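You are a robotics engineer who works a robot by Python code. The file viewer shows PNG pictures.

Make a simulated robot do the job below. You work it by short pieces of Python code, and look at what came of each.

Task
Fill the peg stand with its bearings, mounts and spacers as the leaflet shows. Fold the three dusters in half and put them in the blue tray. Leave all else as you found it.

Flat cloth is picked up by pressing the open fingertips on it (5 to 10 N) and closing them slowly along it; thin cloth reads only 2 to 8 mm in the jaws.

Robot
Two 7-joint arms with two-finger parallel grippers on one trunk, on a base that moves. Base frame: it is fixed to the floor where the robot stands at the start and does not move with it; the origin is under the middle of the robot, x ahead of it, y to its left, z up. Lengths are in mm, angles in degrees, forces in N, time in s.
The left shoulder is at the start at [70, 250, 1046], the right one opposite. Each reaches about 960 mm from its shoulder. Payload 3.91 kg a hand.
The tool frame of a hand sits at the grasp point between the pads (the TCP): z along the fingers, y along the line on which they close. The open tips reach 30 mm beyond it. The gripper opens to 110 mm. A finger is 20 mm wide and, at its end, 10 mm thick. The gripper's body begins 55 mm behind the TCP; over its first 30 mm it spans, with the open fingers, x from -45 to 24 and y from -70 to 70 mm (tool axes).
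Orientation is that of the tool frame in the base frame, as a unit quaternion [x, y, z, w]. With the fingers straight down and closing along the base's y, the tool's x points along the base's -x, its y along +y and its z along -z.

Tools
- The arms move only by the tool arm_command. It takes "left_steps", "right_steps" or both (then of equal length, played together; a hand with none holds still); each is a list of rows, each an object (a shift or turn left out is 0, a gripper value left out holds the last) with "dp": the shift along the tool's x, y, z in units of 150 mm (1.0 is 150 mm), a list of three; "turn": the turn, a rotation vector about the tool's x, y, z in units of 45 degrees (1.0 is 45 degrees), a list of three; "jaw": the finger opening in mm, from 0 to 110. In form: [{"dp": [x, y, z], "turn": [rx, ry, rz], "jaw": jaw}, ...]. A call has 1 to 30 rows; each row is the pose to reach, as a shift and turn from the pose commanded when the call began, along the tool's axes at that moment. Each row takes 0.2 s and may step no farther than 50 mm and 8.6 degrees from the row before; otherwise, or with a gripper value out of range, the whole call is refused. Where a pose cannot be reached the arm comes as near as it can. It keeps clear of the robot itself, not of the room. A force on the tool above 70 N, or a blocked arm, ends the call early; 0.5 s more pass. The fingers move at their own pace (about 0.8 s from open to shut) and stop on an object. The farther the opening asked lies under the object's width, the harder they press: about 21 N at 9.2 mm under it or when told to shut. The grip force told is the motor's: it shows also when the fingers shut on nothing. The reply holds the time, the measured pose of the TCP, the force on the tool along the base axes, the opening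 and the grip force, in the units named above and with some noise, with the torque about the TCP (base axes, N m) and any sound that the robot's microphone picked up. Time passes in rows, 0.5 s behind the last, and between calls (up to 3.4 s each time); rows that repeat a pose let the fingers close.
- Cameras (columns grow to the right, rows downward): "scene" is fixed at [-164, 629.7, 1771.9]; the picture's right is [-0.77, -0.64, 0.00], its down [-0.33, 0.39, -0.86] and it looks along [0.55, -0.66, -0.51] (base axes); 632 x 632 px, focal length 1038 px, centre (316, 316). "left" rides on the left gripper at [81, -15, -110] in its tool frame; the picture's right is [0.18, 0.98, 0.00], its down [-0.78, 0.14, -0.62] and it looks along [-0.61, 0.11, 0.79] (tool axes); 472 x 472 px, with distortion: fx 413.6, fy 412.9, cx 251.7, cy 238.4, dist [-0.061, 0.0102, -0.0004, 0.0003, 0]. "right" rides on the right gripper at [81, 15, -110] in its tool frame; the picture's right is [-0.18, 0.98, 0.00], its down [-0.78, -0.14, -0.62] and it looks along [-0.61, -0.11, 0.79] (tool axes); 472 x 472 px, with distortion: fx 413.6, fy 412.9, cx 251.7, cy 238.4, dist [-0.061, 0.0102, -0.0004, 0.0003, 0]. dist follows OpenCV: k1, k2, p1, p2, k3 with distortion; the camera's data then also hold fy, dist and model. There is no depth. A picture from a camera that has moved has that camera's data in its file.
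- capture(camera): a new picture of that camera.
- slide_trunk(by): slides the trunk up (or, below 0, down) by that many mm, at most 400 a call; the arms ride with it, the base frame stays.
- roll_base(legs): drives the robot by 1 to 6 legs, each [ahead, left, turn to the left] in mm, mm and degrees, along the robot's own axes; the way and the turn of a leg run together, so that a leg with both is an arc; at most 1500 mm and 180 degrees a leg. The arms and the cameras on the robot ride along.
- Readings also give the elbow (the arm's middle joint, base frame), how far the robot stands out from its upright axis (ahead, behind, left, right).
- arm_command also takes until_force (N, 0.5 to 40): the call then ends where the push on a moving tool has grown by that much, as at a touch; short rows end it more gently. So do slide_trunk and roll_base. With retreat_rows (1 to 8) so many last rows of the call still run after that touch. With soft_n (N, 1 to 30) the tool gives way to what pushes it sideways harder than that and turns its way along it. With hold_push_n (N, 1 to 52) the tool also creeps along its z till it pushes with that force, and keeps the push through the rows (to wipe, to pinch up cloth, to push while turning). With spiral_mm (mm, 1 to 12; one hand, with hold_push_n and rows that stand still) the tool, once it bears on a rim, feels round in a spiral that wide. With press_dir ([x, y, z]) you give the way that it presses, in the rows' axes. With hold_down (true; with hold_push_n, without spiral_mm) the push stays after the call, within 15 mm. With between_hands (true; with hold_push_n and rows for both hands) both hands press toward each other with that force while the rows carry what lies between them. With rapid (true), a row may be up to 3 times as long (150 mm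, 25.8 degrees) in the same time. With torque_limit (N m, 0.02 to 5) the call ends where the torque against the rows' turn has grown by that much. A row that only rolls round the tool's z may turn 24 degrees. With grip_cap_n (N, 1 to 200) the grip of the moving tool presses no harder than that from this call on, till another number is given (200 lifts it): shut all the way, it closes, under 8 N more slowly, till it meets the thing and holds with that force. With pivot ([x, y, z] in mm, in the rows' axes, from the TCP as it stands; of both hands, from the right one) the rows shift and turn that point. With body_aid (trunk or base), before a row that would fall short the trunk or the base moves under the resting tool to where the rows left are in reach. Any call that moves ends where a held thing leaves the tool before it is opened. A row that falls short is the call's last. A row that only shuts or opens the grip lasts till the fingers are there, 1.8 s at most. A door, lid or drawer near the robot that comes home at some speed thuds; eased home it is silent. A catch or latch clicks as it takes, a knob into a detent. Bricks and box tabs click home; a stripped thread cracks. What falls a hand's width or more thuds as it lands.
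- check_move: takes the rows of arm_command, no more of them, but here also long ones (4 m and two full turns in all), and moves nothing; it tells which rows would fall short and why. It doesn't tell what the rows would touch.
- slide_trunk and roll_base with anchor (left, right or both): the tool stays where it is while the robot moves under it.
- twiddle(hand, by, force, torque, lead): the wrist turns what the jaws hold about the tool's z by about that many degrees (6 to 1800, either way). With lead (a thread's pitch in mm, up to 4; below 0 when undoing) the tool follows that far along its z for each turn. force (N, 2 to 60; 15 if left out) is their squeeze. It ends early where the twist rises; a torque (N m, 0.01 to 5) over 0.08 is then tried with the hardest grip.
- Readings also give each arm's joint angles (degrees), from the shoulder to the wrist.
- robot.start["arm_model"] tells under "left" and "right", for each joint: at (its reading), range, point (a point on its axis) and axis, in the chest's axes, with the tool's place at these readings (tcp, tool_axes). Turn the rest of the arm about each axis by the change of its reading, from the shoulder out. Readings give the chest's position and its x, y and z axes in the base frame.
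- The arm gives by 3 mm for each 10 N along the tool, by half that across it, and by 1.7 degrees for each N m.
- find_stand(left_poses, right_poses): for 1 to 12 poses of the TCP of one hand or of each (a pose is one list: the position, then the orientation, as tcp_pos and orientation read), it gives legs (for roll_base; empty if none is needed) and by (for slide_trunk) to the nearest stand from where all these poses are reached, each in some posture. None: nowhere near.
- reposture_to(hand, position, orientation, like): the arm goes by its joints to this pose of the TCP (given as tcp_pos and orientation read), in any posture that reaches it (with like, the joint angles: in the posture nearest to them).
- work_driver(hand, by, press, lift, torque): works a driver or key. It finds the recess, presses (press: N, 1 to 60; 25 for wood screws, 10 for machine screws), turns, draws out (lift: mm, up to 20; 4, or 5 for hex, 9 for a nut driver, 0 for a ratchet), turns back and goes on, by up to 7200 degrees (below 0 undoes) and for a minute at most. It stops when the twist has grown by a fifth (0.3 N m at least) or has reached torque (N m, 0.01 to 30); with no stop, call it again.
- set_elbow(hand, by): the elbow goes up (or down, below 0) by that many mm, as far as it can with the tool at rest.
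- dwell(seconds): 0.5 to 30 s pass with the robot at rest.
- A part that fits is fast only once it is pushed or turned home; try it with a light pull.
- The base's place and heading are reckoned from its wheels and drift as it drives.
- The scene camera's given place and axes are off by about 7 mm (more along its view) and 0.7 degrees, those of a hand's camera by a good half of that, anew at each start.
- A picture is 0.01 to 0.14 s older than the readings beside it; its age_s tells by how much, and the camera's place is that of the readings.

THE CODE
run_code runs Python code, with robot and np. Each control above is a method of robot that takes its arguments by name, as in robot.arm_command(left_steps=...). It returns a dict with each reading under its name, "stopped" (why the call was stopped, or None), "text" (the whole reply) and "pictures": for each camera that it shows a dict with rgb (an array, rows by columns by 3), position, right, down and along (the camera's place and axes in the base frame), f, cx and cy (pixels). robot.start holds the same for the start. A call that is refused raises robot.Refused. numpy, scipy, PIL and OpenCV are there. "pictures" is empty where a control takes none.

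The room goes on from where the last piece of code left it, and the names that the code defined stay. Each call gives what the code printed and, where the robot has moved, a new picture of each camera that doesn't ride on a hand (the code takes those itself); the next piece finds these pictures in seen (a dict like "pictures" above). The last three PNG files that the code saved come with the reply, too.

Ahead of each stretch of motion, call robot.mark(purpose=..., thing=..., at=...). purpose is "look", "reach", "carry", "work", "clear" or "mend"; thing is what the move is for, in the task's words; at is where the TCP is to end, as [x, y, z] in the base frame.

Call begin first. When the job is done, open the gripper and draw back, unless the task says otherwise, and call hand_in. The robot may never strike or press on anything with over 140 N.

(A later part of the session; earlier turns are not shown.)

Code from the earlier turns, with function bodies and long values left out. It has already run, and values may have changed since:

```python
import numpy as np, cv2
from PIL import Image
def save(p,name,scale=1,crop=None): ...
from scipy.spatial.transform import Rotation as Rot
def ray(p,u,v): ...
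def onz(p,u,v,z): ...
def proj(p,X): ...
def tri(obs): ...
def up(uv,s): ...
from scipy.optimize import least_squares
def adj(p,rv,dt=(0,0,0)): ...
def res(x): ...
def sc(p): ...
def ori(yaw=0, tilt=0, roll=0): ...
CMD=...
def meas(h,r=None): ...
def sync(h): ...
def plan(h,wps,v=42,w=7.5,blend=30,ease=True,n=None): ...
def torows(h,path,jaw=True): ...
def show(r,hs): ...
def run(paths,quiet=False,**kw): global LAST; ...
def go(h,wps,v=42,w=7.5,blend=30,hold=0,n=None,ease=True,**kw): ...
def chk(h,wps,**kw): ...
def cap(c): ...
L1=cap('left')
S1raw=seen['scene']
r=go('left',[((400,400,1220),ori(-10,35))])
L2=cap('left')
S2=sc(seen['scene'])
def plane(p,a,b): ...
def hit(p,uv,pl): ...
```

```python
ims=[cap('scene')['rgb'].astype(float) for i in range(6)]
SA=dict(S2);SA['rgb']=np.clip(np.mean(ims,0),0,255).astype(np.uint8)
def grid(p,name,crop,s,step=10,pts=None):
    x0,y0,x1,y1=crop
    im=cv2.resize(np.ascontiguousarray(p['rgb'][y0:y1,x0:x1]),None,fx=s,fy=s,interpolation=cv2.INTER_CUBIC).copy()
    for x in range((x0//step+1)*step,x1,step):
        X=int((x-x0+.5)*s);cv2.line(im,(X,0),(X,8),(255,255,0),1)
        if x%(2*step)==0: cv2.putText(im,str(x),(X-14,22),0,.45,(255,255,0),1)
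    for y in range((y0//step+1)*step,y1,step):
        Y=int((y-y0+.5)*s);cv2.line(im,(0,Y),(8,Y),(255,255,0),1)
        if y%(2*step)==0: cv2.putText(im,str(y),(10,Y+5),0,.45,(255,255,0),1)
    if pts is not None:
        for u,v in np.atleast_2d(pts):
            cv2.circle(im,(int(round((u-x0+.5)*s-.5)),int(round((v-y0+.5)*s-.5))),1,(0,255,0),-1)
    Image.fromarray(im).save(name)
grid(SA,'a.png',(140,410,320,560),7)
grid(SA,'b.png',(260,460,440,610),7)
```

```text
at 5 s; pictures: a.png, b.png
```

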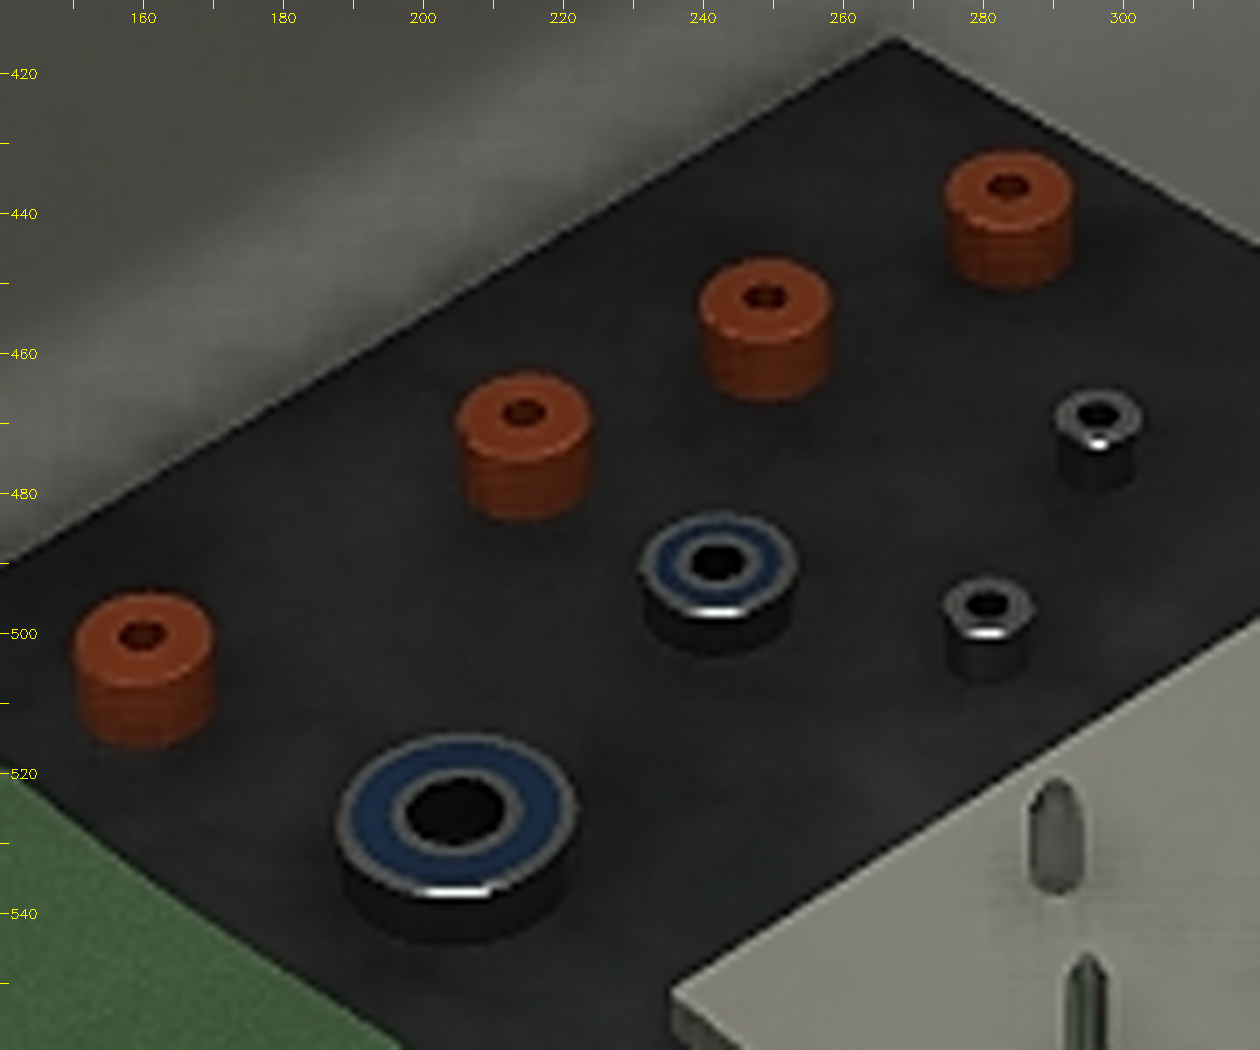

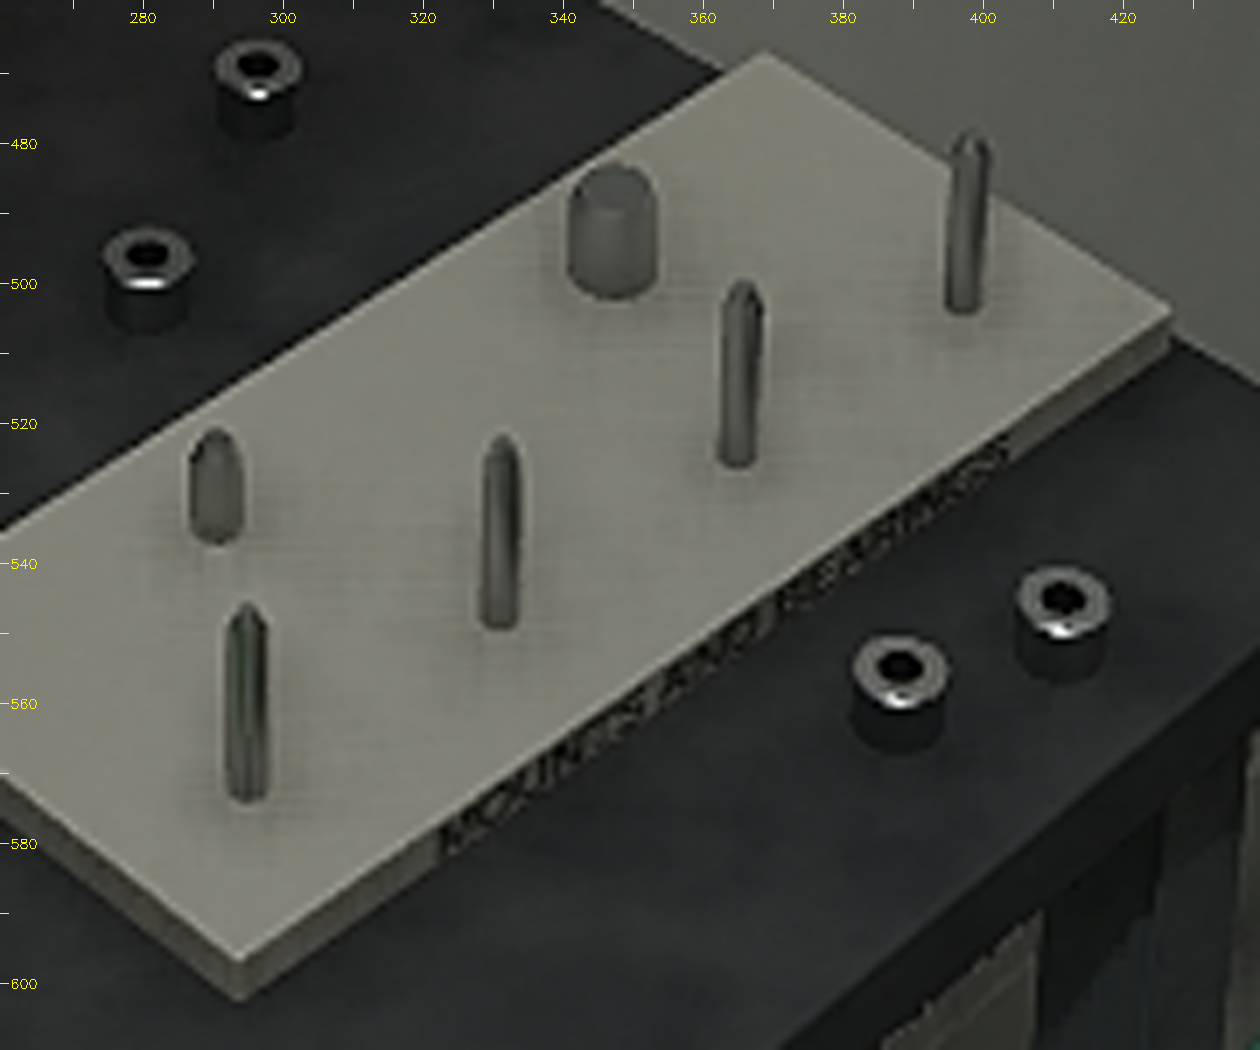

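```python
def zp(crop,s,X,Y): return (crop[0]+(X+.5)/s-.5,crop[1]+(Y+.5)/s-.5)
ca=(140,410);cb=(260,460)
# top centre, width, bottom-front y minus top-front y (px at 7x)
obs={'m1':(ca,143,637,141,63),'m2':(ca,524,414,138,62),'m3':(ca,765,298,135,60),'m4':(ca,1009,188,131,59),
'B':(ca,456,812,242,48),'b':(ca,718,562,158,42),'s1':(ca,988,605,91,47),'s2':(ca,1098,415,89,46),'s3':(cb,900,668,98,52),'s4':(cb,1063,600,96,50)}
E={};SUV={}
for n,(c,X,Y,w,hh) in obs.items():
    uv=zp(c,7,X,Y);p=onz(SA,*uv,800);dep=(p-SA['position'])@SA['along']
    pxz=np.linalg.norm(proj(SA,p)-proj(SA,p-[0,0,10]))/10
    H=hh/7/pxz;E[n]=onz(SA,*uv,785+H);SUV[n]=uv
    print(n,E[n],'dia %.1f h %.1f'%(w/7*dep/SA['f'],H))
pg={'p1':(247,789,247,604,45),'p2':(498,618,502,436,41),'p3':(737,456,744,282,41),'p4':(962,304,972,133,39),'pb':(216,526,216,432,58),'pB':(612,270,613,187,90)}
for n,(X,Y,X2,Y2,w) in pg.items():
    uv=zp(cb,7,X,Y);p=onz(SA,*uv,796);dep=(p-SA['position'])@SA['along']
    pxz=np.linalg.norm(proj(SA,p)-proj(SA,p+[0,0,10]))/10;E[n]=p;SUV[n]=uv
    print(n,p,'dia %.1f h %.1f'%(w/7*dep/SA['f'],np.hypot(X-X2,Y-Y2)/7/pxz))
p=onz(SA,*zp(cb,7,240,958),796);print(p,45/7/(np.linalg.norm(proj(SA,p)-proj(SA,p+[0,0,10]))/10))
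chk('right',[((440,-260,965),ori(-5)),((625,-120,900),ori(-5)),((655,-115,817),ori(-5))])
```

```text
m1 [ 732.4 -118.1  801.5] dia 28.7 h 16.5
m2 [ 722.9 -218.9  801.7] dia 29.3 h 16.7
m3 [ 710.8 -281.   801.3] dia 29.3 h 16.3
m4 [ 696.  -344.4  801.3] dia 29.0 h 16.3
B [ 649.7 -124.3  797.4] dia 47.7 h 12.4
b [ 662.9 -214.3  796.1] dia 32.6 h 11.1
s1 [ 609.8 -238.5  797.4] dia 18.6 h 12.4
s2 [ 632.4 -300.   797.4] dia 18.9 h 12.4
s3 [ 419.2 -238.2  798.3] dia 18.7 h 13.3
s4 [ 406.1 -273.8  797.8] dia 18.5 h 12.8
p1 [ 495.9 -136.2  796. ] dia 8.4 h 46.7
p2 [ 488.4 -202.   796. ] dia 7.9 h 46.5
p3 [ 480.7 -268.1  796. ] dia 8.1 h 45.1
p4 [ 472.9 -333.8  796. ] dia 7.9 h 44.9
pb [ 547.2 -187.   796. ] dia 11.4 h 24.2
pB [ 534.5 -296.8  796. ] dia 18.5 h 21.9
[ 469.  -102.7  796. ] 11.222761155730643
every row is in reach
at 5 s; pictures: scene
```

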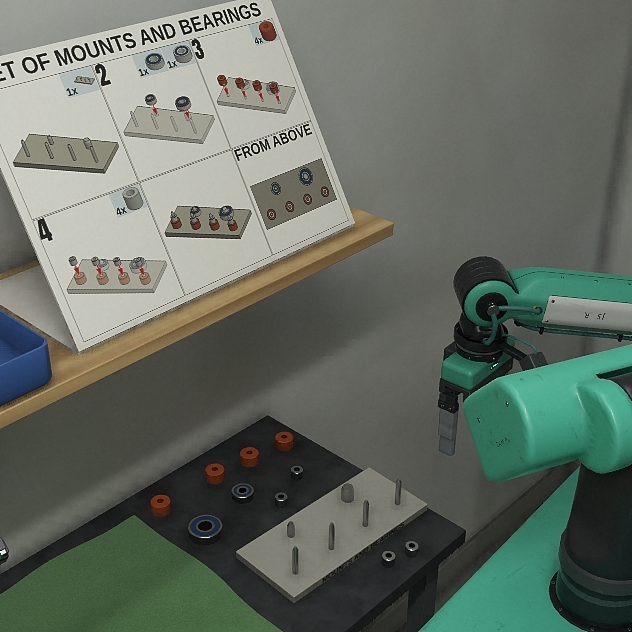

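```python
YAW=-6.5
RP=[]  # right-hand pictures with the readings beside them
def rcap(n=3,h='right'):
    rs=[robot.capture(camera=h) for i in range(n)]
    p=dict(rs[0]['pictures'][h]);p['rgb']=np.clip(np.mean([r['pictures'][h]['rgb'].astype(float) for r in rs],0)+.5,0,255).astype(np.uint8)
    for k in('position','right','down','along'): p[k]=np.mean([r['pictures'][h][k] for r in rs],0)
    if h+'_tcp_pos' in rs[0]:
        p['tcp']=np.mean([r[h+'_tcp_pos'] for r in rs],0);p['R']=Rot.from_quat([r[h+'_orientation'] for r in rs]).mean()
    else:
        p['tcp'],p['R']=meas(h)
    if h=='right': RP.append(p)
    return p
robot.mark(purpose='reach',thing='large bearing',at=[650,-124,817])
r=go('right',[((455,-255,950),ori(YAW))])
p=rcap();print(robot.capture(camera='right').keys());print(p['tcp'],p['position'])
grid(p,'a.png',(0,0,472,320),3,20,proj(p,np.array(list(E.values()))))
```

```text
right t=6.7 tcp [ 454.8 -253.3  950.9] err [-0.2  1.7  0.9] 0.0deg F [0.2, 0.0, -0.5] gap 110.1 grip 0.1
  | right joints allow a turn about the tool's z of: [290.0, -60.0]
dict_keys(['stopped', 'text', 'taken', 'pictures'])
[ 454.8 -253.3  950.9] [ 375.5 -229.4 1061.4]
at 7 s; pictures: scene, a.png
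```

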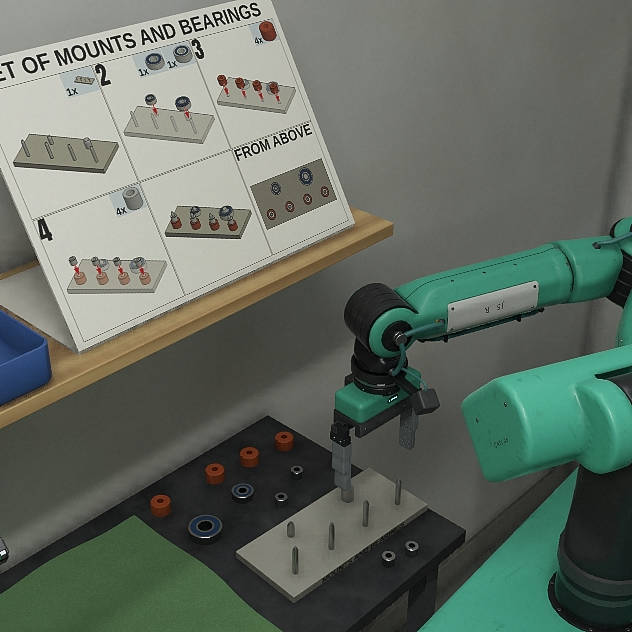

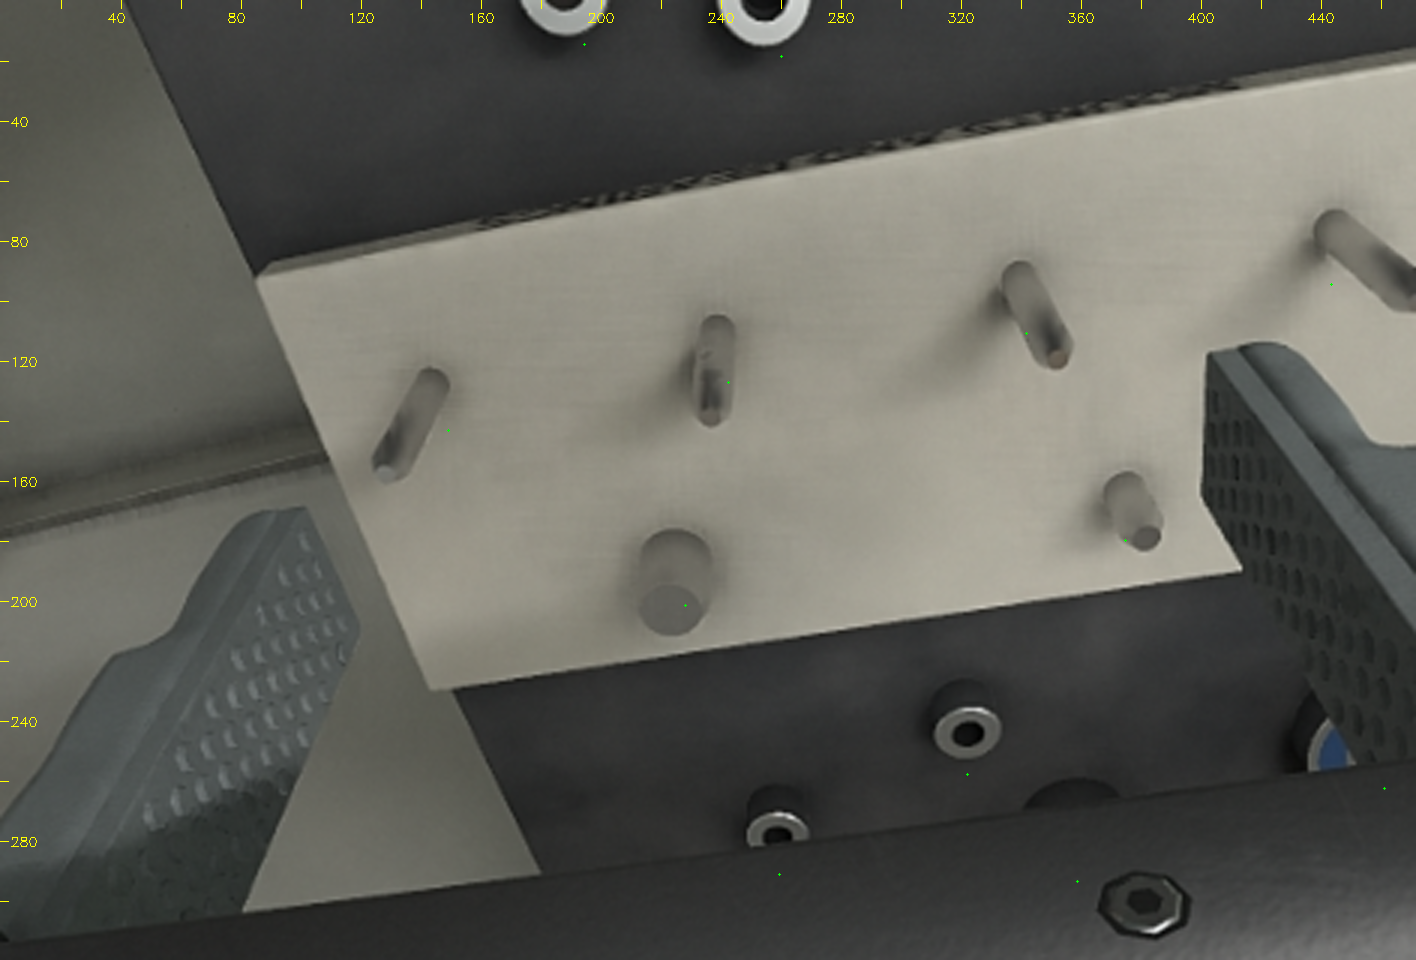

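```python
p=RP[0]
def T(p,v): return p['tcp']+p['R'].apply(v)
cor=np.array([[10,-55,30],[-10,-55,30],[10,55,30],[-10,55,30]])
print(proj(p,T(p,cor)))
print('cam in tool',p['R'].inv().apply(p['position']-p['tcp']),[np.round(p['R'].inv().apply(p[k]),4).tolist() for k in('right','down','along')])
grid(p,'a.png',(60,110,260,230),7,10,proj(p,T(p,cor)))
grid(p,'b.png',(300,60,472,200),7,10,proj(p,T(p,cor)))
```

```text
[[110.6 184.1]
 [128.4 224.4]
 [395.7 138.3]
 [394.2 184.9]]
cam in tool [  81.5   14.7 -110.5] [[-0.177, 0.9843, 0.0022], [-0.7757, -0.1382, -0.6158], [-0.6057, -0.1107, 0.7879]]
at 7 s; pictures: a.png, b.png
```

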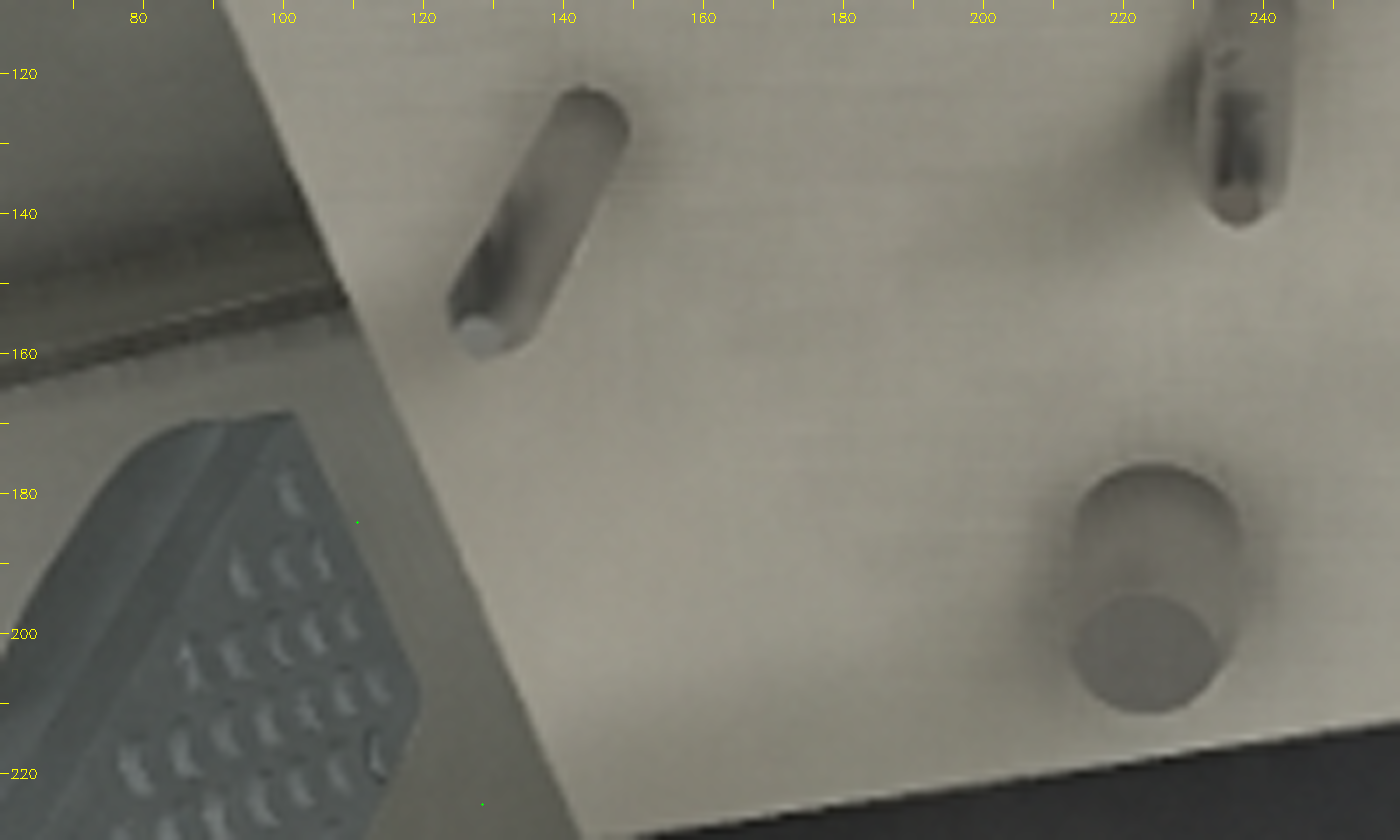

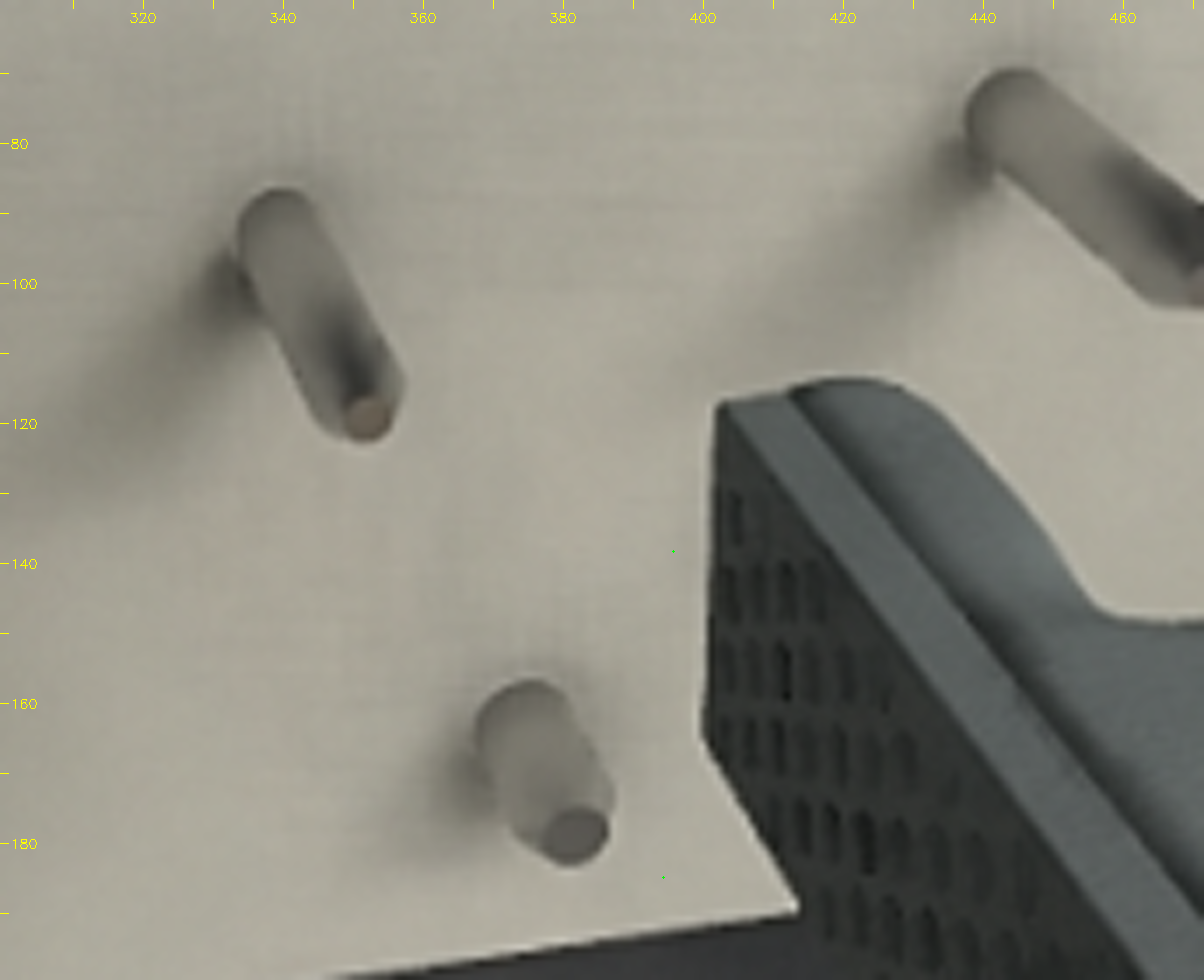

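```python
CT=np.array([81.5,14.7,-110.5]);CA=np.array([[-0.177,0.9843,0.0022],[-0.7757,-0.1382,-0.6158],[-0.6057,-0.1107,0.7879]])
# camera pose in tool frame as told (mean over the pictures)
def camtool(p): return p['R'].inv().apply(p['position']-p['tcp']),np.array([p['R'].inv().apply(p[k]) for k in('right','down','along')])
def hc(p,x,dp=np.zeros(6)):
    # corrected hand camera: x = rotvec, shift in tool axes ; dp = small error of this picture's pose
    q=dict(p);R=p['R'];M=Rot.from_rotvec(dp[:3])*R*Rot.from_rotvec(x[:3])*R.inv()
    for k in('right','down','along'): q[k]=M.apply(p[k])
    q['position']=p['position']+R.apply(x[3:6])+dp[3:];return q
OB=[] # (picture index or 's', point, uv, sigma)
def ob(i,crop,s,d,sig=0.7):
    for n,xy in d.items(): OB.append((i,n,np.array(zp(crop,s,*xy)),sig))
ob('s',cb,7,{'p1t':(247,610),'p2t':(502,441),'p3t':(744,287),'p4t':(972,138),'pbt':(216,440),'pBt':(613,188),'c2':(240,958),'c3':(1172,310),'c4':(767,52),'s3':(900,668),'s4':(1063,600),
 'p1':(247,789),'p2':(498,618),'p3':(737,456),'p4':(962,304),'pb':(216,526),'pB':(612,270)},0.5)
ob('s',ca,7,{'c1':(672,991),'m1':(143,637),'m2':(524,414),'m3':(765,298),'m4':(1009,188),'B':(456,812),'b':(718,562),'s1':(988,605),'s2':(1098,415)},0.4)
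ob(0,(60,110),7,{'p4t':(480,335),'p4':(590,128),'p3t':(1238,204),'pBt':(1145,654),'pB':(1157,540)})
ob(0,(300,60),7,{'p2t':(368,417),'p2':(277,230),'pbt':(575,836),'pb':(523,730),'p1':(1012,113)})
ob(0,(0,0),3,{'c3':(257,279),'c4':(429,690),'s1':(967,732),'s2':(778,834),'p3':(718,333)})
FO=[(0,110.1,1,-1,zp((60,110),7,296,411)),(0,110.1,-1,-1,zp((60,110),7,420,703)),(0,110.1,1,1,zp((300,60),7,718,403)),(0,110.1,-1,1,zp((300,60),7,702,735))]
HT={'m':19.,'B':14.,'b':12.,'s':14.}
XY={n:E[n][:2].copy() for n in E}
for n,uv in dict(c1=zp(ca,7,672,991),c2=zp(cb,7,240,958),c3=zp(cb,7,1172,310),c4=zp(cb,7,767,52)).items(): XY[n]=onz(SA,*uv,796)[:2]
ZN=['tab','plate','pt','pbt','pBt','m','B','b','s'];Z0=np.array([785,12,45,24,22,19,14,12,14.]);ZS=np.array([6,2,3,3,3,3,1,2,2.])
ZOBS=[] # (function of Z dict, value, sigma)
def pt(n,xy,Z):
    if n[0]=='c': return np.r_[xy[n],Z['tab']+Z['plate']]
    if n[0]=='p':
        b=n[:2];z=Z['tab']+Z['plate']
        if n.endswith('t'): z+=Z['pt'] if b[1].isdigit() else Z[b+'t']
        return np.r_[xy[b],z]
    return np.r_[xy[n],Z['tab']+Z[n[0]]]
def BA(verbose=True):
    global HX,SX,XY,Z,FG,DP
    names=list(XY);pics=sorted({o[0] for o in OB if o[0]!='s'})
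    def unpack(x):
        xy={n:x[23+2*i:25+2*i] for i,n in enumerate(names)};k=23+2*len(names)
        return x[:6],x[6:12],x[12:14],dict(zip(ZN,x[14:23])),xy,{i:x[k+6*j:k+6*j+6] for j,i in enumerate(pics)}
    def res(x,det=False):
        hx,sx,fg,Z,xy,dp=unpack(x);cams={i:hc(RP[i],hx,dp[i]) for i in pics};cams['s']=adj(SA,sx[:3],sx[3:])
        r=[(proj(cams[i],pt(n,xy,Z))-uv)/s for i,n,uv,s in OB]
        rf=[(proj(hc(RP[i],hx),T(RP[i],[10*a,b*(g/2+fg[0]),30+fg[1]]))-uv)/1.0 for i,g,a,b,uv in FO]
        if det: return r,rf
        return np.concatenate(r+rf+[hx[:3]/0.008,hx[3:]/5,sx[:3]/0.012,sx[3:]/10,fg/[2,1],(x[14:23]-Z0)/ZS,[(f(Z)-v)/s for f,v,s in ZOBS]]+[np.r_[dp[i][:3]/0.002,dp[i][3:]/0.6] for i in pics])
    x0=np.r_[np.zeros(14),Z0,np.concatenate([XY[n] for n in names]),np.zeros(6*len(pics))]
    s=least_squares(res,x0,x_scale='jac');HX,SX,FG,Z,XY,DP=unpack(s.x)
    sd=np.sqrt(np.diag(np.linalg.inv(s.jac.T@s.jac)))
    if verbose:
        print('cost',round(2*s.cost,1),'n',len(s.fun)-len(x0));print('hand',np.degrees(HX[:3]).round(2).tolist(),HX[3:],'sd',sd[3:6],'scene',np.degrees(SX[:3]),SX[3:],'finger',FG)
        print({k:round(float(v),1) for k,v in Z.items()},'sd',sd[14:23]);print({k:np.round(v,1).tolist() for k,v in XY.items()})
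        r,rf=res(s.x,True);print('big res',[(OB[i][0],OB[i][1],np.round(a*OB[i][3],1).tolist()) for i,a in enumerate(r) if np.abs(a).max()>2],'fing',np.round(rf,1).tolist())
BA()
```

```text
cost 12.9 n 50
hand [0.1, -0.43, 0.3] [-5.4  0.3 -2. ] sd [1.3 1.  2.3] scene [-0.2  0.4 -0. ] [4.6 3.  1.2] finger [2.4 0.1]
{'tab': 784.8, 'plate': 12.0, 'pt': 43.9, 'pbt': 22.0, 'pBt': 21.7, 'm': 19.0, 'B': 14.0, 'b': 12.0, 's': 14.0} sd [3.3 1.5 0.6 0.8 0.8 3.  1.  2.  1.5]
{'m1': [724.7, -116.1], 'm2': [715.8, -216.9], 'm3': [703.8, -278.8], 'm4': [689.3, -342.3], 'B': [643.7, -123.5], 'b': [657.7, -214.1], 's1': [604.4, -238.0], 's2': [626.7, -299.1], 's3': [415.8, -239.7], 's4': [402.6, -275.0], 'p1': [492.0, -136.7], 'p2': [484.3, -202.9], 'p3': [476.9, -268.9], 'p4': [469.2, -334.8], 'pb': [542.9, -187.4], 'pB': [530.3, -297.3], 'c1': [578.1, -115.6], 'c2': [464.8, -103.2], 'c3': [435.4, -360.9], 'c4': [548.8, -374.8]}
big res [] fing [[-0.5, -0.2], [0.6, -0.5], [-0.3, -0.1], [0.3, 0.9]]
at 7 s; pictures: none, as the robot has not moved
```

```python
def C(p): return hc(p,HX)
def allpts():
    ns=list(XY)+[n+'t' for n in XY if n[0]=='p'];return np.array([pt(n,XY,Z) for n in ns])
robot.mark(purpose='reach',thing='large bearing',at=[*XY['B'],818])
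r=go('right',[((*(XY['B']+[-25,-12]),915),ori(YAW),72),((*XY['B'],860),None,72)])
p=rcap();print(r['right_elbow'],r['right_joint angles'],r['chest position'])
g=r['right_finger_gap']/2+FG[0];cor=np.array([[10,-g,30],[-10,-g,30],[10,g,30],[-10,g,30]])
grid(p,'a.png',(0,0,472,320),3,20,np.r_[proj(C(p),allpts()),proj(C(p),T(p,cor))])
```

```text
right t=9.5 tcp [ 642.4 -122.7  861.5] err [-1.3  0.8  1.5] 0.4deg F [0.1, 0.2, -0.4] gap 72.0 grip 0.0
  | right joints allow a turn about the tool's z of: [300.0, -50.0]
[424.9, -420.0, 1118.1] [102.5, 27.9, -107.3, 87.8, -78.4, 79.0, -116.1] [3.5, 1.1, 1045.6]
at 9 s; pictures: scene, a.png
```

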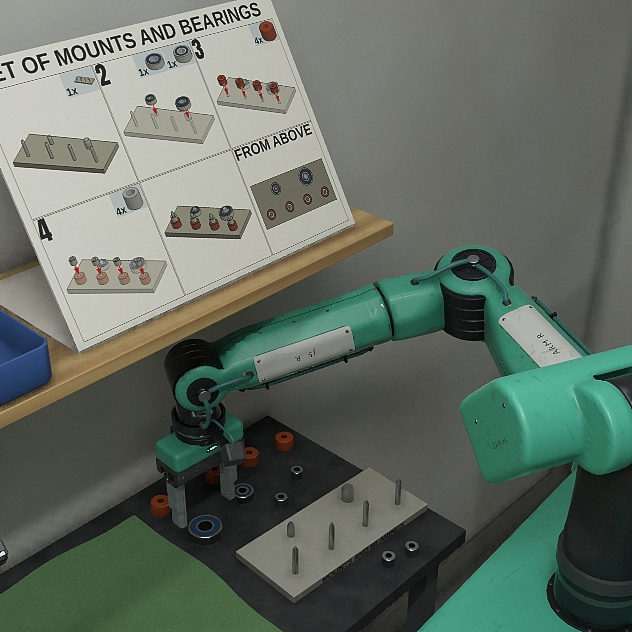

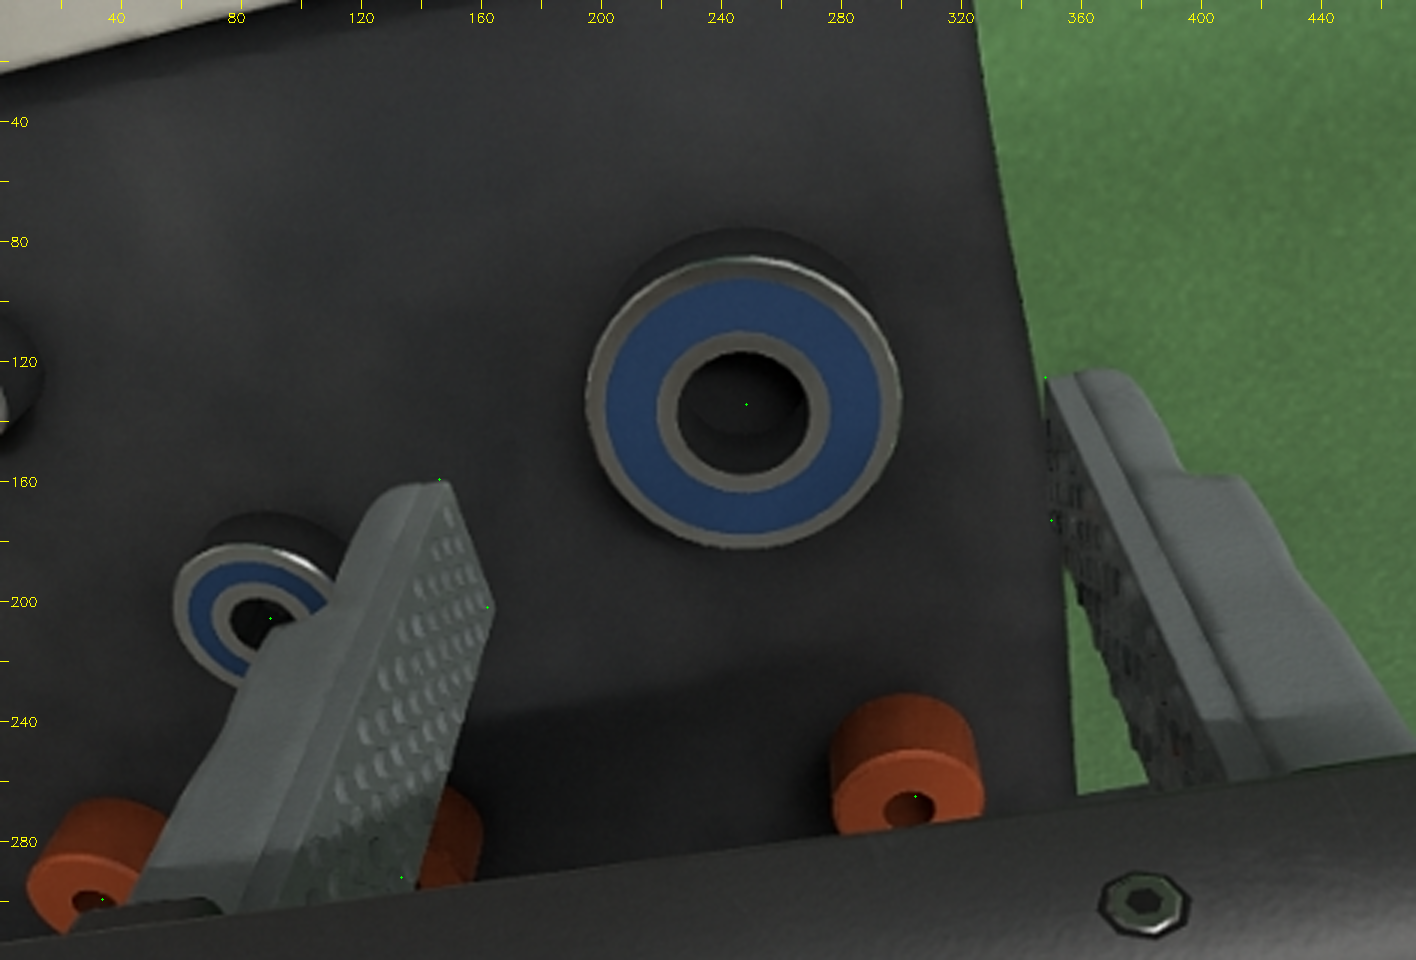

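```python
ob(1,(0,0),3,{'B':(743,414),'b':(260,623),'m1':(909,810),'m3':(96,904)},0.7)
FO+=[(1,72,1,-1,zp((0,0),3,449,482)),(1,72,-1,-1,zp((0,0),3,495,605)),(1,72,1,1,zp((0,0),3,1046,378))]
BA()
def CC(i): return hc(RP[i],HX,DP.get(i,np.zeros(6)))
def circ(pts):
    pts=np.array(pts);A=np.c_[2*pts[:,:2],np.ones(len(pts))];s=np.linalg.lstsq(A,(pts[:,:2]**2).sum(1),rcond=None)[0];return s[:2],2*np.sqrt(s[2]+s[:2]@s[:2])
zt=Z['tab']+Z['B']
print(circ([onz(C(RP[1]),*zp((0,0),3,*q),zt) for q in [(586,405),(902,410),(745,548),(745,256)]]))
print(circ([onz(C(RP[1]),*zp((0,0),3,*q),zt) for q in [(678,412),(809,413),(744,475),(744,352)]]))
```

```text
cost 27.7 n 64
hand [0.04, -0.59, 0.31] [-5.5 -0.3 -0.8] sd [1.  0.8 1.7] scene [-0.1  0.3 -0.1] [ 5.   0.2 -0.2] finger [1.8 0. ]
{'tab': 785.5, 'plate': 11.6, 'pt': 43.7, 'pbt': 22.0, 'pBt': 21.7, 'm': 18.7, 'B': 14.0, 'b': 12.6, 's': 13.8} sd [2.3 1.2 0.5 0.8 0.8 1.4 0.9 1.7 1.3]
{'m1': [726.3, -118.0], 'm2': [716.5, -218.3], 'm3': [704.0, -279.6], 'm4': [689.5, -343.2], 'B': [644.6, -124.5], 'b': [657.2, -214.8], 's1': [604.6, -238.7], 's2': [626.9, -299.6], 's3': [416.1, -239.6], 's4': [402.9, -274.7], 'p1': [492.8, -137.6], 'p2': [484.9, -203.6], 'p3': [477.4, -269.4], 'p4': [469.6, -335.0], 'pb': [543.4, -188.2], 'pB': [530.6, -297.7], 'c1': [579.1, -116.8], 'c2': [465.8, -104.0], 'c3': [435.9, -360.8], 'c4': [549.0, -374.9]}
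big res [] fing [[0.7, -0.2], [2.0, -0.3], [0.0, -0.1], [0.6, 1.2], [-1.7, -1.2], [-0.9, 0.9], [-0.5, -0.3]]
(array([ 644.8, -124.3]), np.float64(47.100916720858464))
(array([ 645.2, -124.6]), np.float64(19.77057005328855))
at 9 s; pictures: none, as the robot has not moved
```

```python
def grasp(h,pos,jopen,jshut,R=None,v=20,**kw):
    path=plan(h,[(pos,R,jopen)],v=v)
    path+=[path[-1]]+[(path[-1][0],path[-1][1],jshut)]*2
    return run({h:path},**kw)
r=grasp('right',(644.9,-124.4,818.5),64,34)
p=rcap();GB=p
grid(p,'a.png',(100,60,420,300),4,10,np.r_[proj(C(p),allpts())])
```

```text
right t=11.2 tcp [ 644.  -123.8  819.7] err [-0.9  0.6  1.2] 0.4deg F [-0.1, -0.5, 0.7] gap 46.1 grip 21.0
  | right joints allow a turn about the tool's z of: [300.0, -50.0]
at 11 s; pictures: scene, a.png
```

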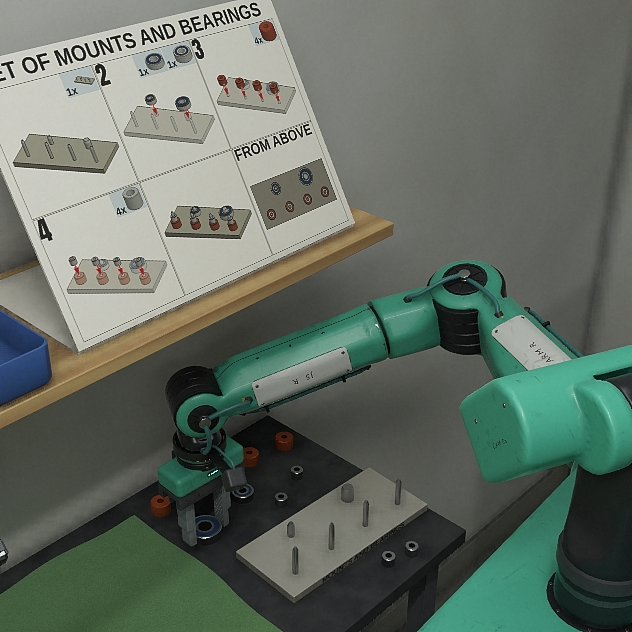

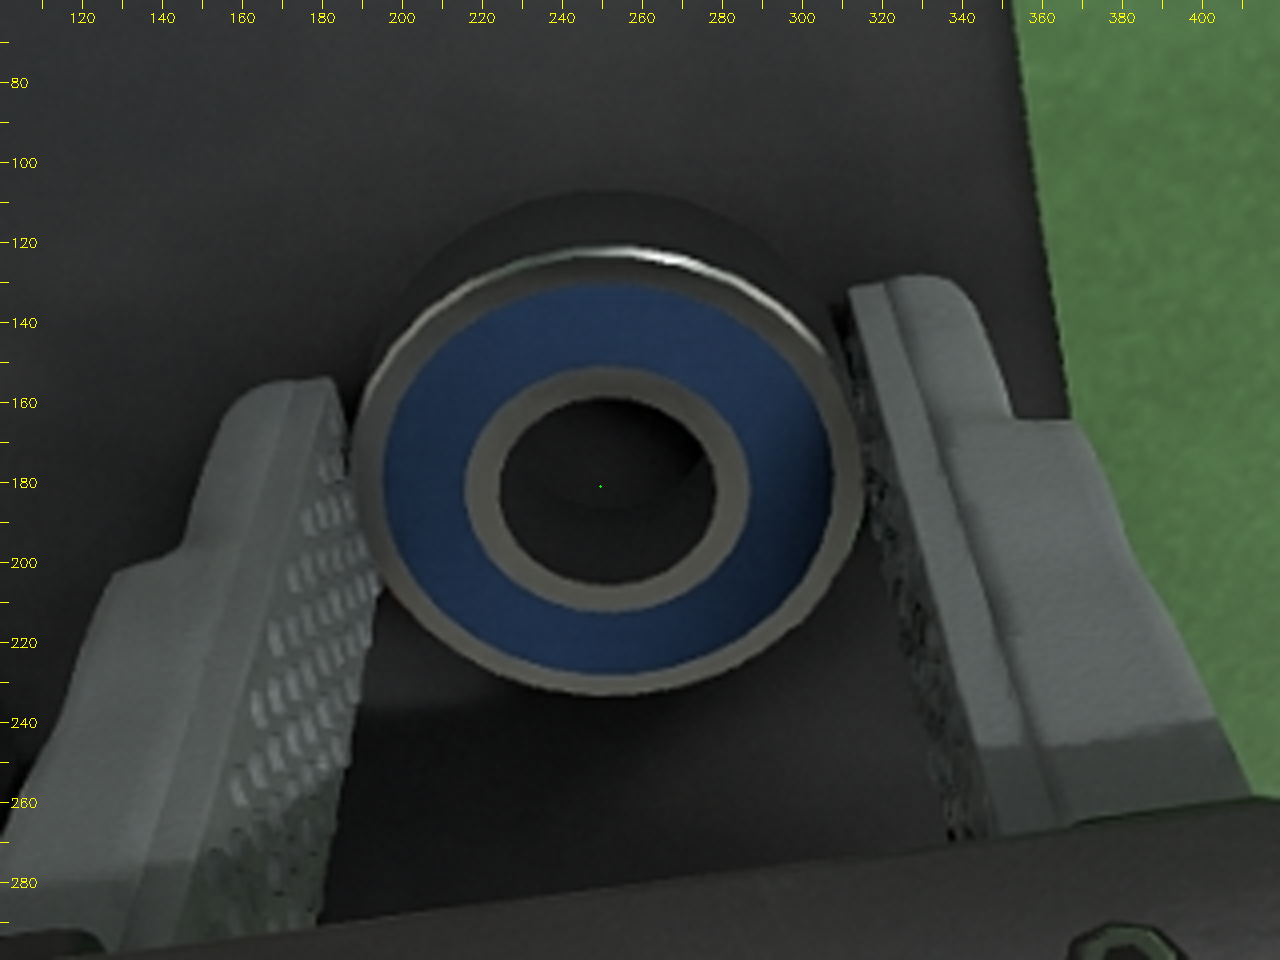

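```python
def toolof(p,X): return p['R'].inv().apply(np.array(X)-p['tcp'])
def ontool(p,uv,zt):
    o,d=ray(C(p),*uv);o=toolof(p,o);d=p['R'].inv().apply(d);return o+d*(zt-o[2])/d[2]
X=onz(C(GB),*zp((100,60),4,608,492),Z['tab']+14);OFF=toolof(GB,X);print(X,OFF)
print(circ([onz(C(GB),*zp((100,60),4,*q),Z['tab']+14) for q in [(384,478),(833,478),(608,283),(608,675)]]),circ([onz(C(GB),*zp((100,60),4,*q),Z['tab']+14) for q in [(500,490),(717,490),(608,397),(608,584)]]))
robot.mark(purpose='carry',thing='large bearing',at=[*XY['pB'],831])
r=go('right',[((640,-130,880),),((*(XY['pB']+[16,6]),882),)],hold=1)
p=rcap();print(len(RP)-1)
grid(p,'a.png',(60,0,440,260),4,10,np.r_[proj(C(p),allpts()),[proj(C(p),T(p,OFF))]])
```

```text
[ 645.5 -123.9  799.5] [-1.6  0.1 20.2]
(array([ 645.8, -124. ]), np.float64(41.38530869460743)) (array([ 645.7, -124. ]), np.float64(19.922431679052615))
right t=13.1 tcp [ 545.4 -291.   882.9] err [-1.2  0.7  0.9] 0.1deg F [-0.2, 0.2, -1.5] gap 46.1 grip 20.7
  | right joints allow a turn about the tool's z of: [300.0, -50.0]
3
at 13 s; pictures: scene, a.png
```

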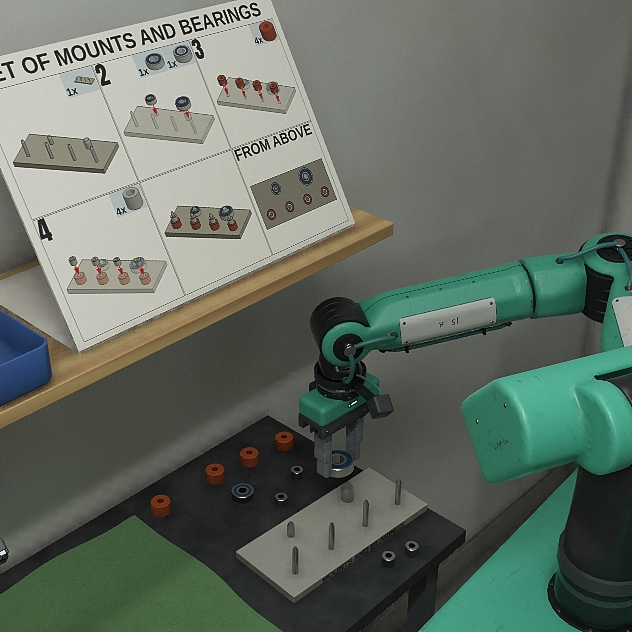

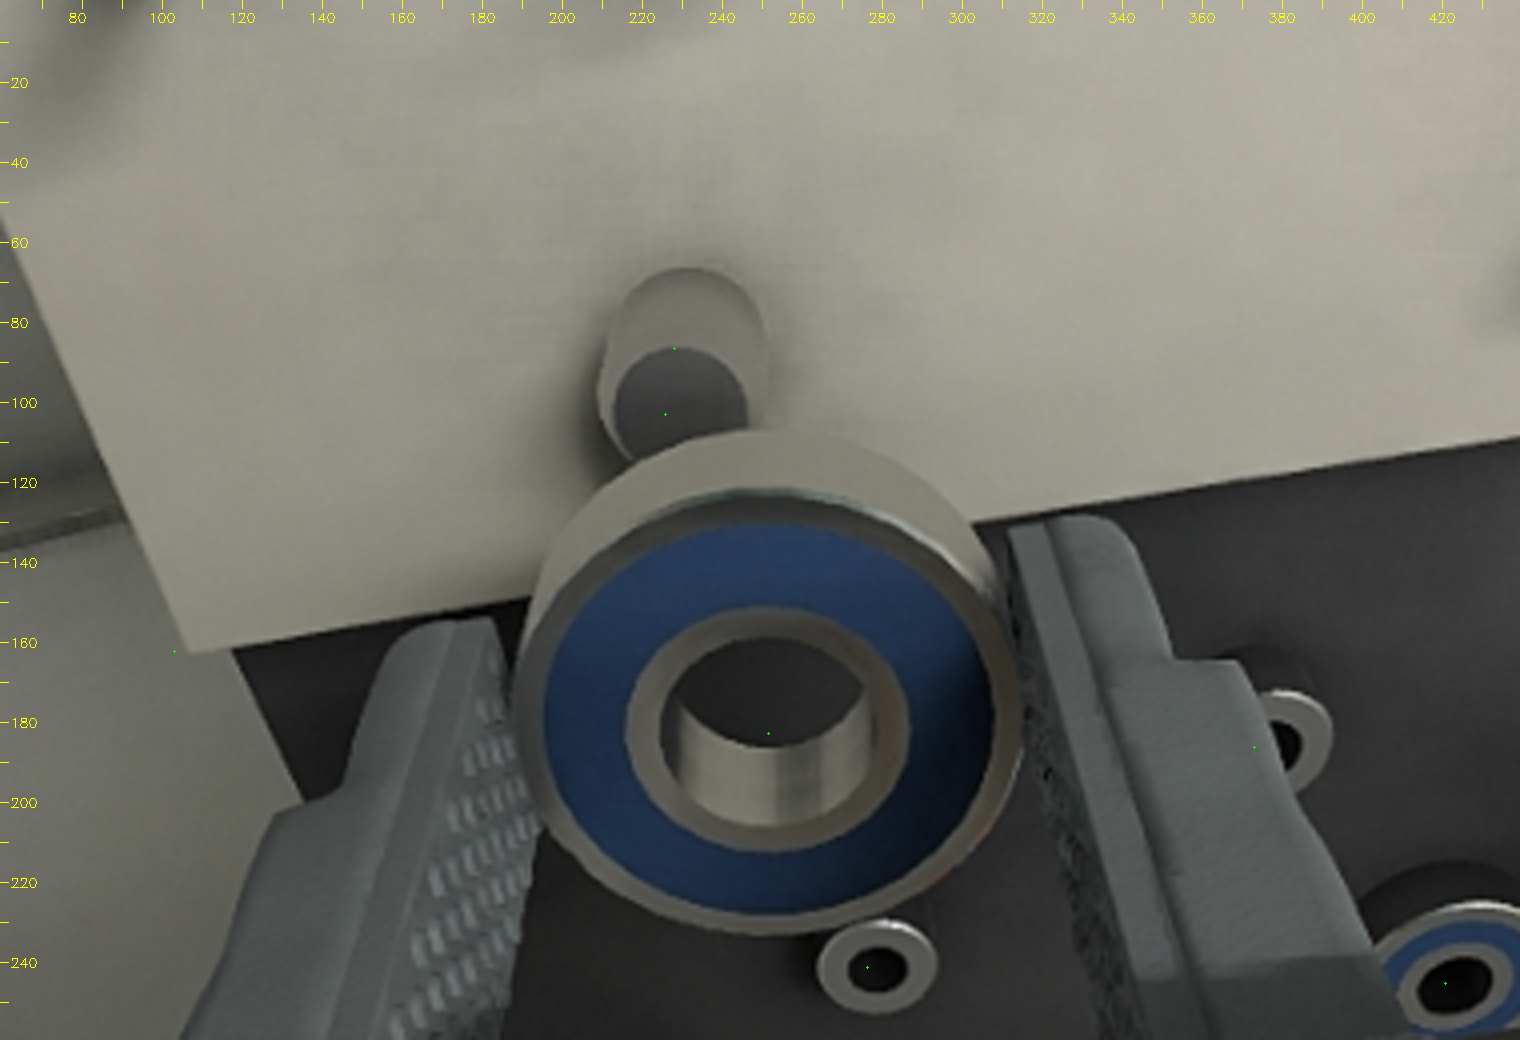

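```python
cr=(60,0)
ob(3,cr,4,{'pBt':(681,411),'c4':(190,654),'s2':(878,969),'b':(1455,985)})
FO+=[(3,46.1,1,-1,zp(cr,4,492,618)),(3,46.1,1,1,zp(cr,4,1008,529))]
BA()
p=RP[3];zt=Z['tab']+Z['plate']+Z['pBt']
print('top',circ([onz(C(p),*zp(cr,4,*q),zt) for q in [(614,412),(748,410),(681,347)]]))
print('base',circ([onz(C(p),*zp(cr,4,*q),zt-Z['pBt']) for q in [(610,340),(767,345),(688,267)]]))
X=onz(C(GB),*zp((100,60),4,608,492),Z['tab']+14);OFF=toolof(GB,X);print(X,OFF)
```

```text
cost 33.7 n 76
hand [-0.03, -0.59, 0.24] [-5.9 -0.6  0.1] sd [0.8 0.7 1.5] scene [-0.1  0.3 -0. ] [ 5.3 -3.5 -2.3] finger [ 1.4 -0. ]
{'tab': 785.3, 'plate': 11.9, 'pt': 43.5, 'pbt': 21.9, 'pBt': 21.6, 'm': 18.4, 'B': 13.9, 'b': 12.7, 's': 14.0} sd [2.  1.1 0.5 0.8 0.8 1.4 0.9 1.2 1.1]
{'m1': [726.5, -117.9], 'm2': [716.7, -217.9], 'm3': [704.3, -278.9], 'm4': [689.9, -342.4], 'B': [644.9, -124.4], 'b': [657.3, -214.1], 's1': [604.8, -237.9], 's2': [627.1, -298.7], 's3': [416.7, -239.1], 's4': [403.6, -274.2], 'p1': [493.0, -137.2], 'p2': [485.2, -203.1], 'p3': [477.8, -268.6], 'p4': [470.0, -334.0], 'pb': [543.6, -187.6], 'pB': [530.7, -296.7], 'c1': [579.1, -116.4], 'c2': [466.0, -103.8], 'c3': [436.6, -359.7], 'c4': [549.6, -373.4]}
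big res [] fing [[0.8, -0.3], [2.1, -0.0], [0.0, 0.0], [0.5, 1.6], [-1.3, -1.3], [-0.5, 1.1], [-0.8, -0.2], [-0.9, -0.4], [0.4, -0.4]]
top (array([ 531.2, -296.1]), np.float64(14.428575938847068))
base (array([ 531.1, -296.1]), np.float64(18.534412301006927))
[ 645.5 -124.   799.3] [-1.7  0.  20.4]
at 13 s; pictures: none, as the robot has not moved
```

```python
def err(h='right'): return meas(h)[0]-CMD[h][0]
def over(peg,z,off,h='right',**kw):
    R=meas(h)[1];t=np.r_[np.array(peg)-R.apply(off)[:2],z]
    r=go(h,[(t-err(h),)],v=16,hold=1,**kw);p,R=meas(h)
    d=(p+R.apply(off))[:2]-np.array(peg);print('  off the peg by',d);return d
def slide(peg,z,off,f=8,h='right',v=4,**kw):
    p,R=meas(h);d=(p+R.apply(off))[:2]-np.array(peg);c=CMD[h][0]
    wps=[((c[0]-d[0],c[1]-d[1],c[2]-2.5),),((c[0]-d[0],c[1]-d[1],z-err(h)[2]),)]
    r=go(h,wps,v=v,blend=0,ease=False,until_force=f,**kw);print('  torque',r[h+'_wrist_torque']);return r
PEG={'pB':np.array([531.15,-296.1])}
d=over(PEG['pB'],857,OFF)
if np.linalg.norm(d)<1.5:
    r=slide(PEG['pB'],828,OFF)
p=rcap();grid(p,'a.png',(100,40,420,280),4,10)
```

```text
right t=14.2 tcp [ 529.2 -296.4  857. ] err [-1.5  0.2  0.9] 0.0deg F [-0.1, 0.0, -1.3] gap 46.1 grip 20.5
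  | right joints allow a turn about the tool's z of: [290.0, -50.0]
  off the peg by [-0.3 -0.5]
right t=16.8 tcp [ 530.  -296.5  831. ] err [-1.  -0.3  3.9] 0.0deg F [0.2, 0.0, -0.9] gap 46.1 grip 21.7
STOPPED stopped in row 8 (right hand): the force on the tool changed by as much as was asked; the commanded pose now lies on the row's line, as far along as the tool got
  | right joints allow a turn about the tool's z of: [290.0, -50.0] / stopped in row 8 (right hand): the force on the tool changed by as much as was asked; the commanded pose now lies on the row's line, as far along as the tool got
  torque [0.0, -0.03, 0.01]
at 17 s; pictures: scene, a.png
```

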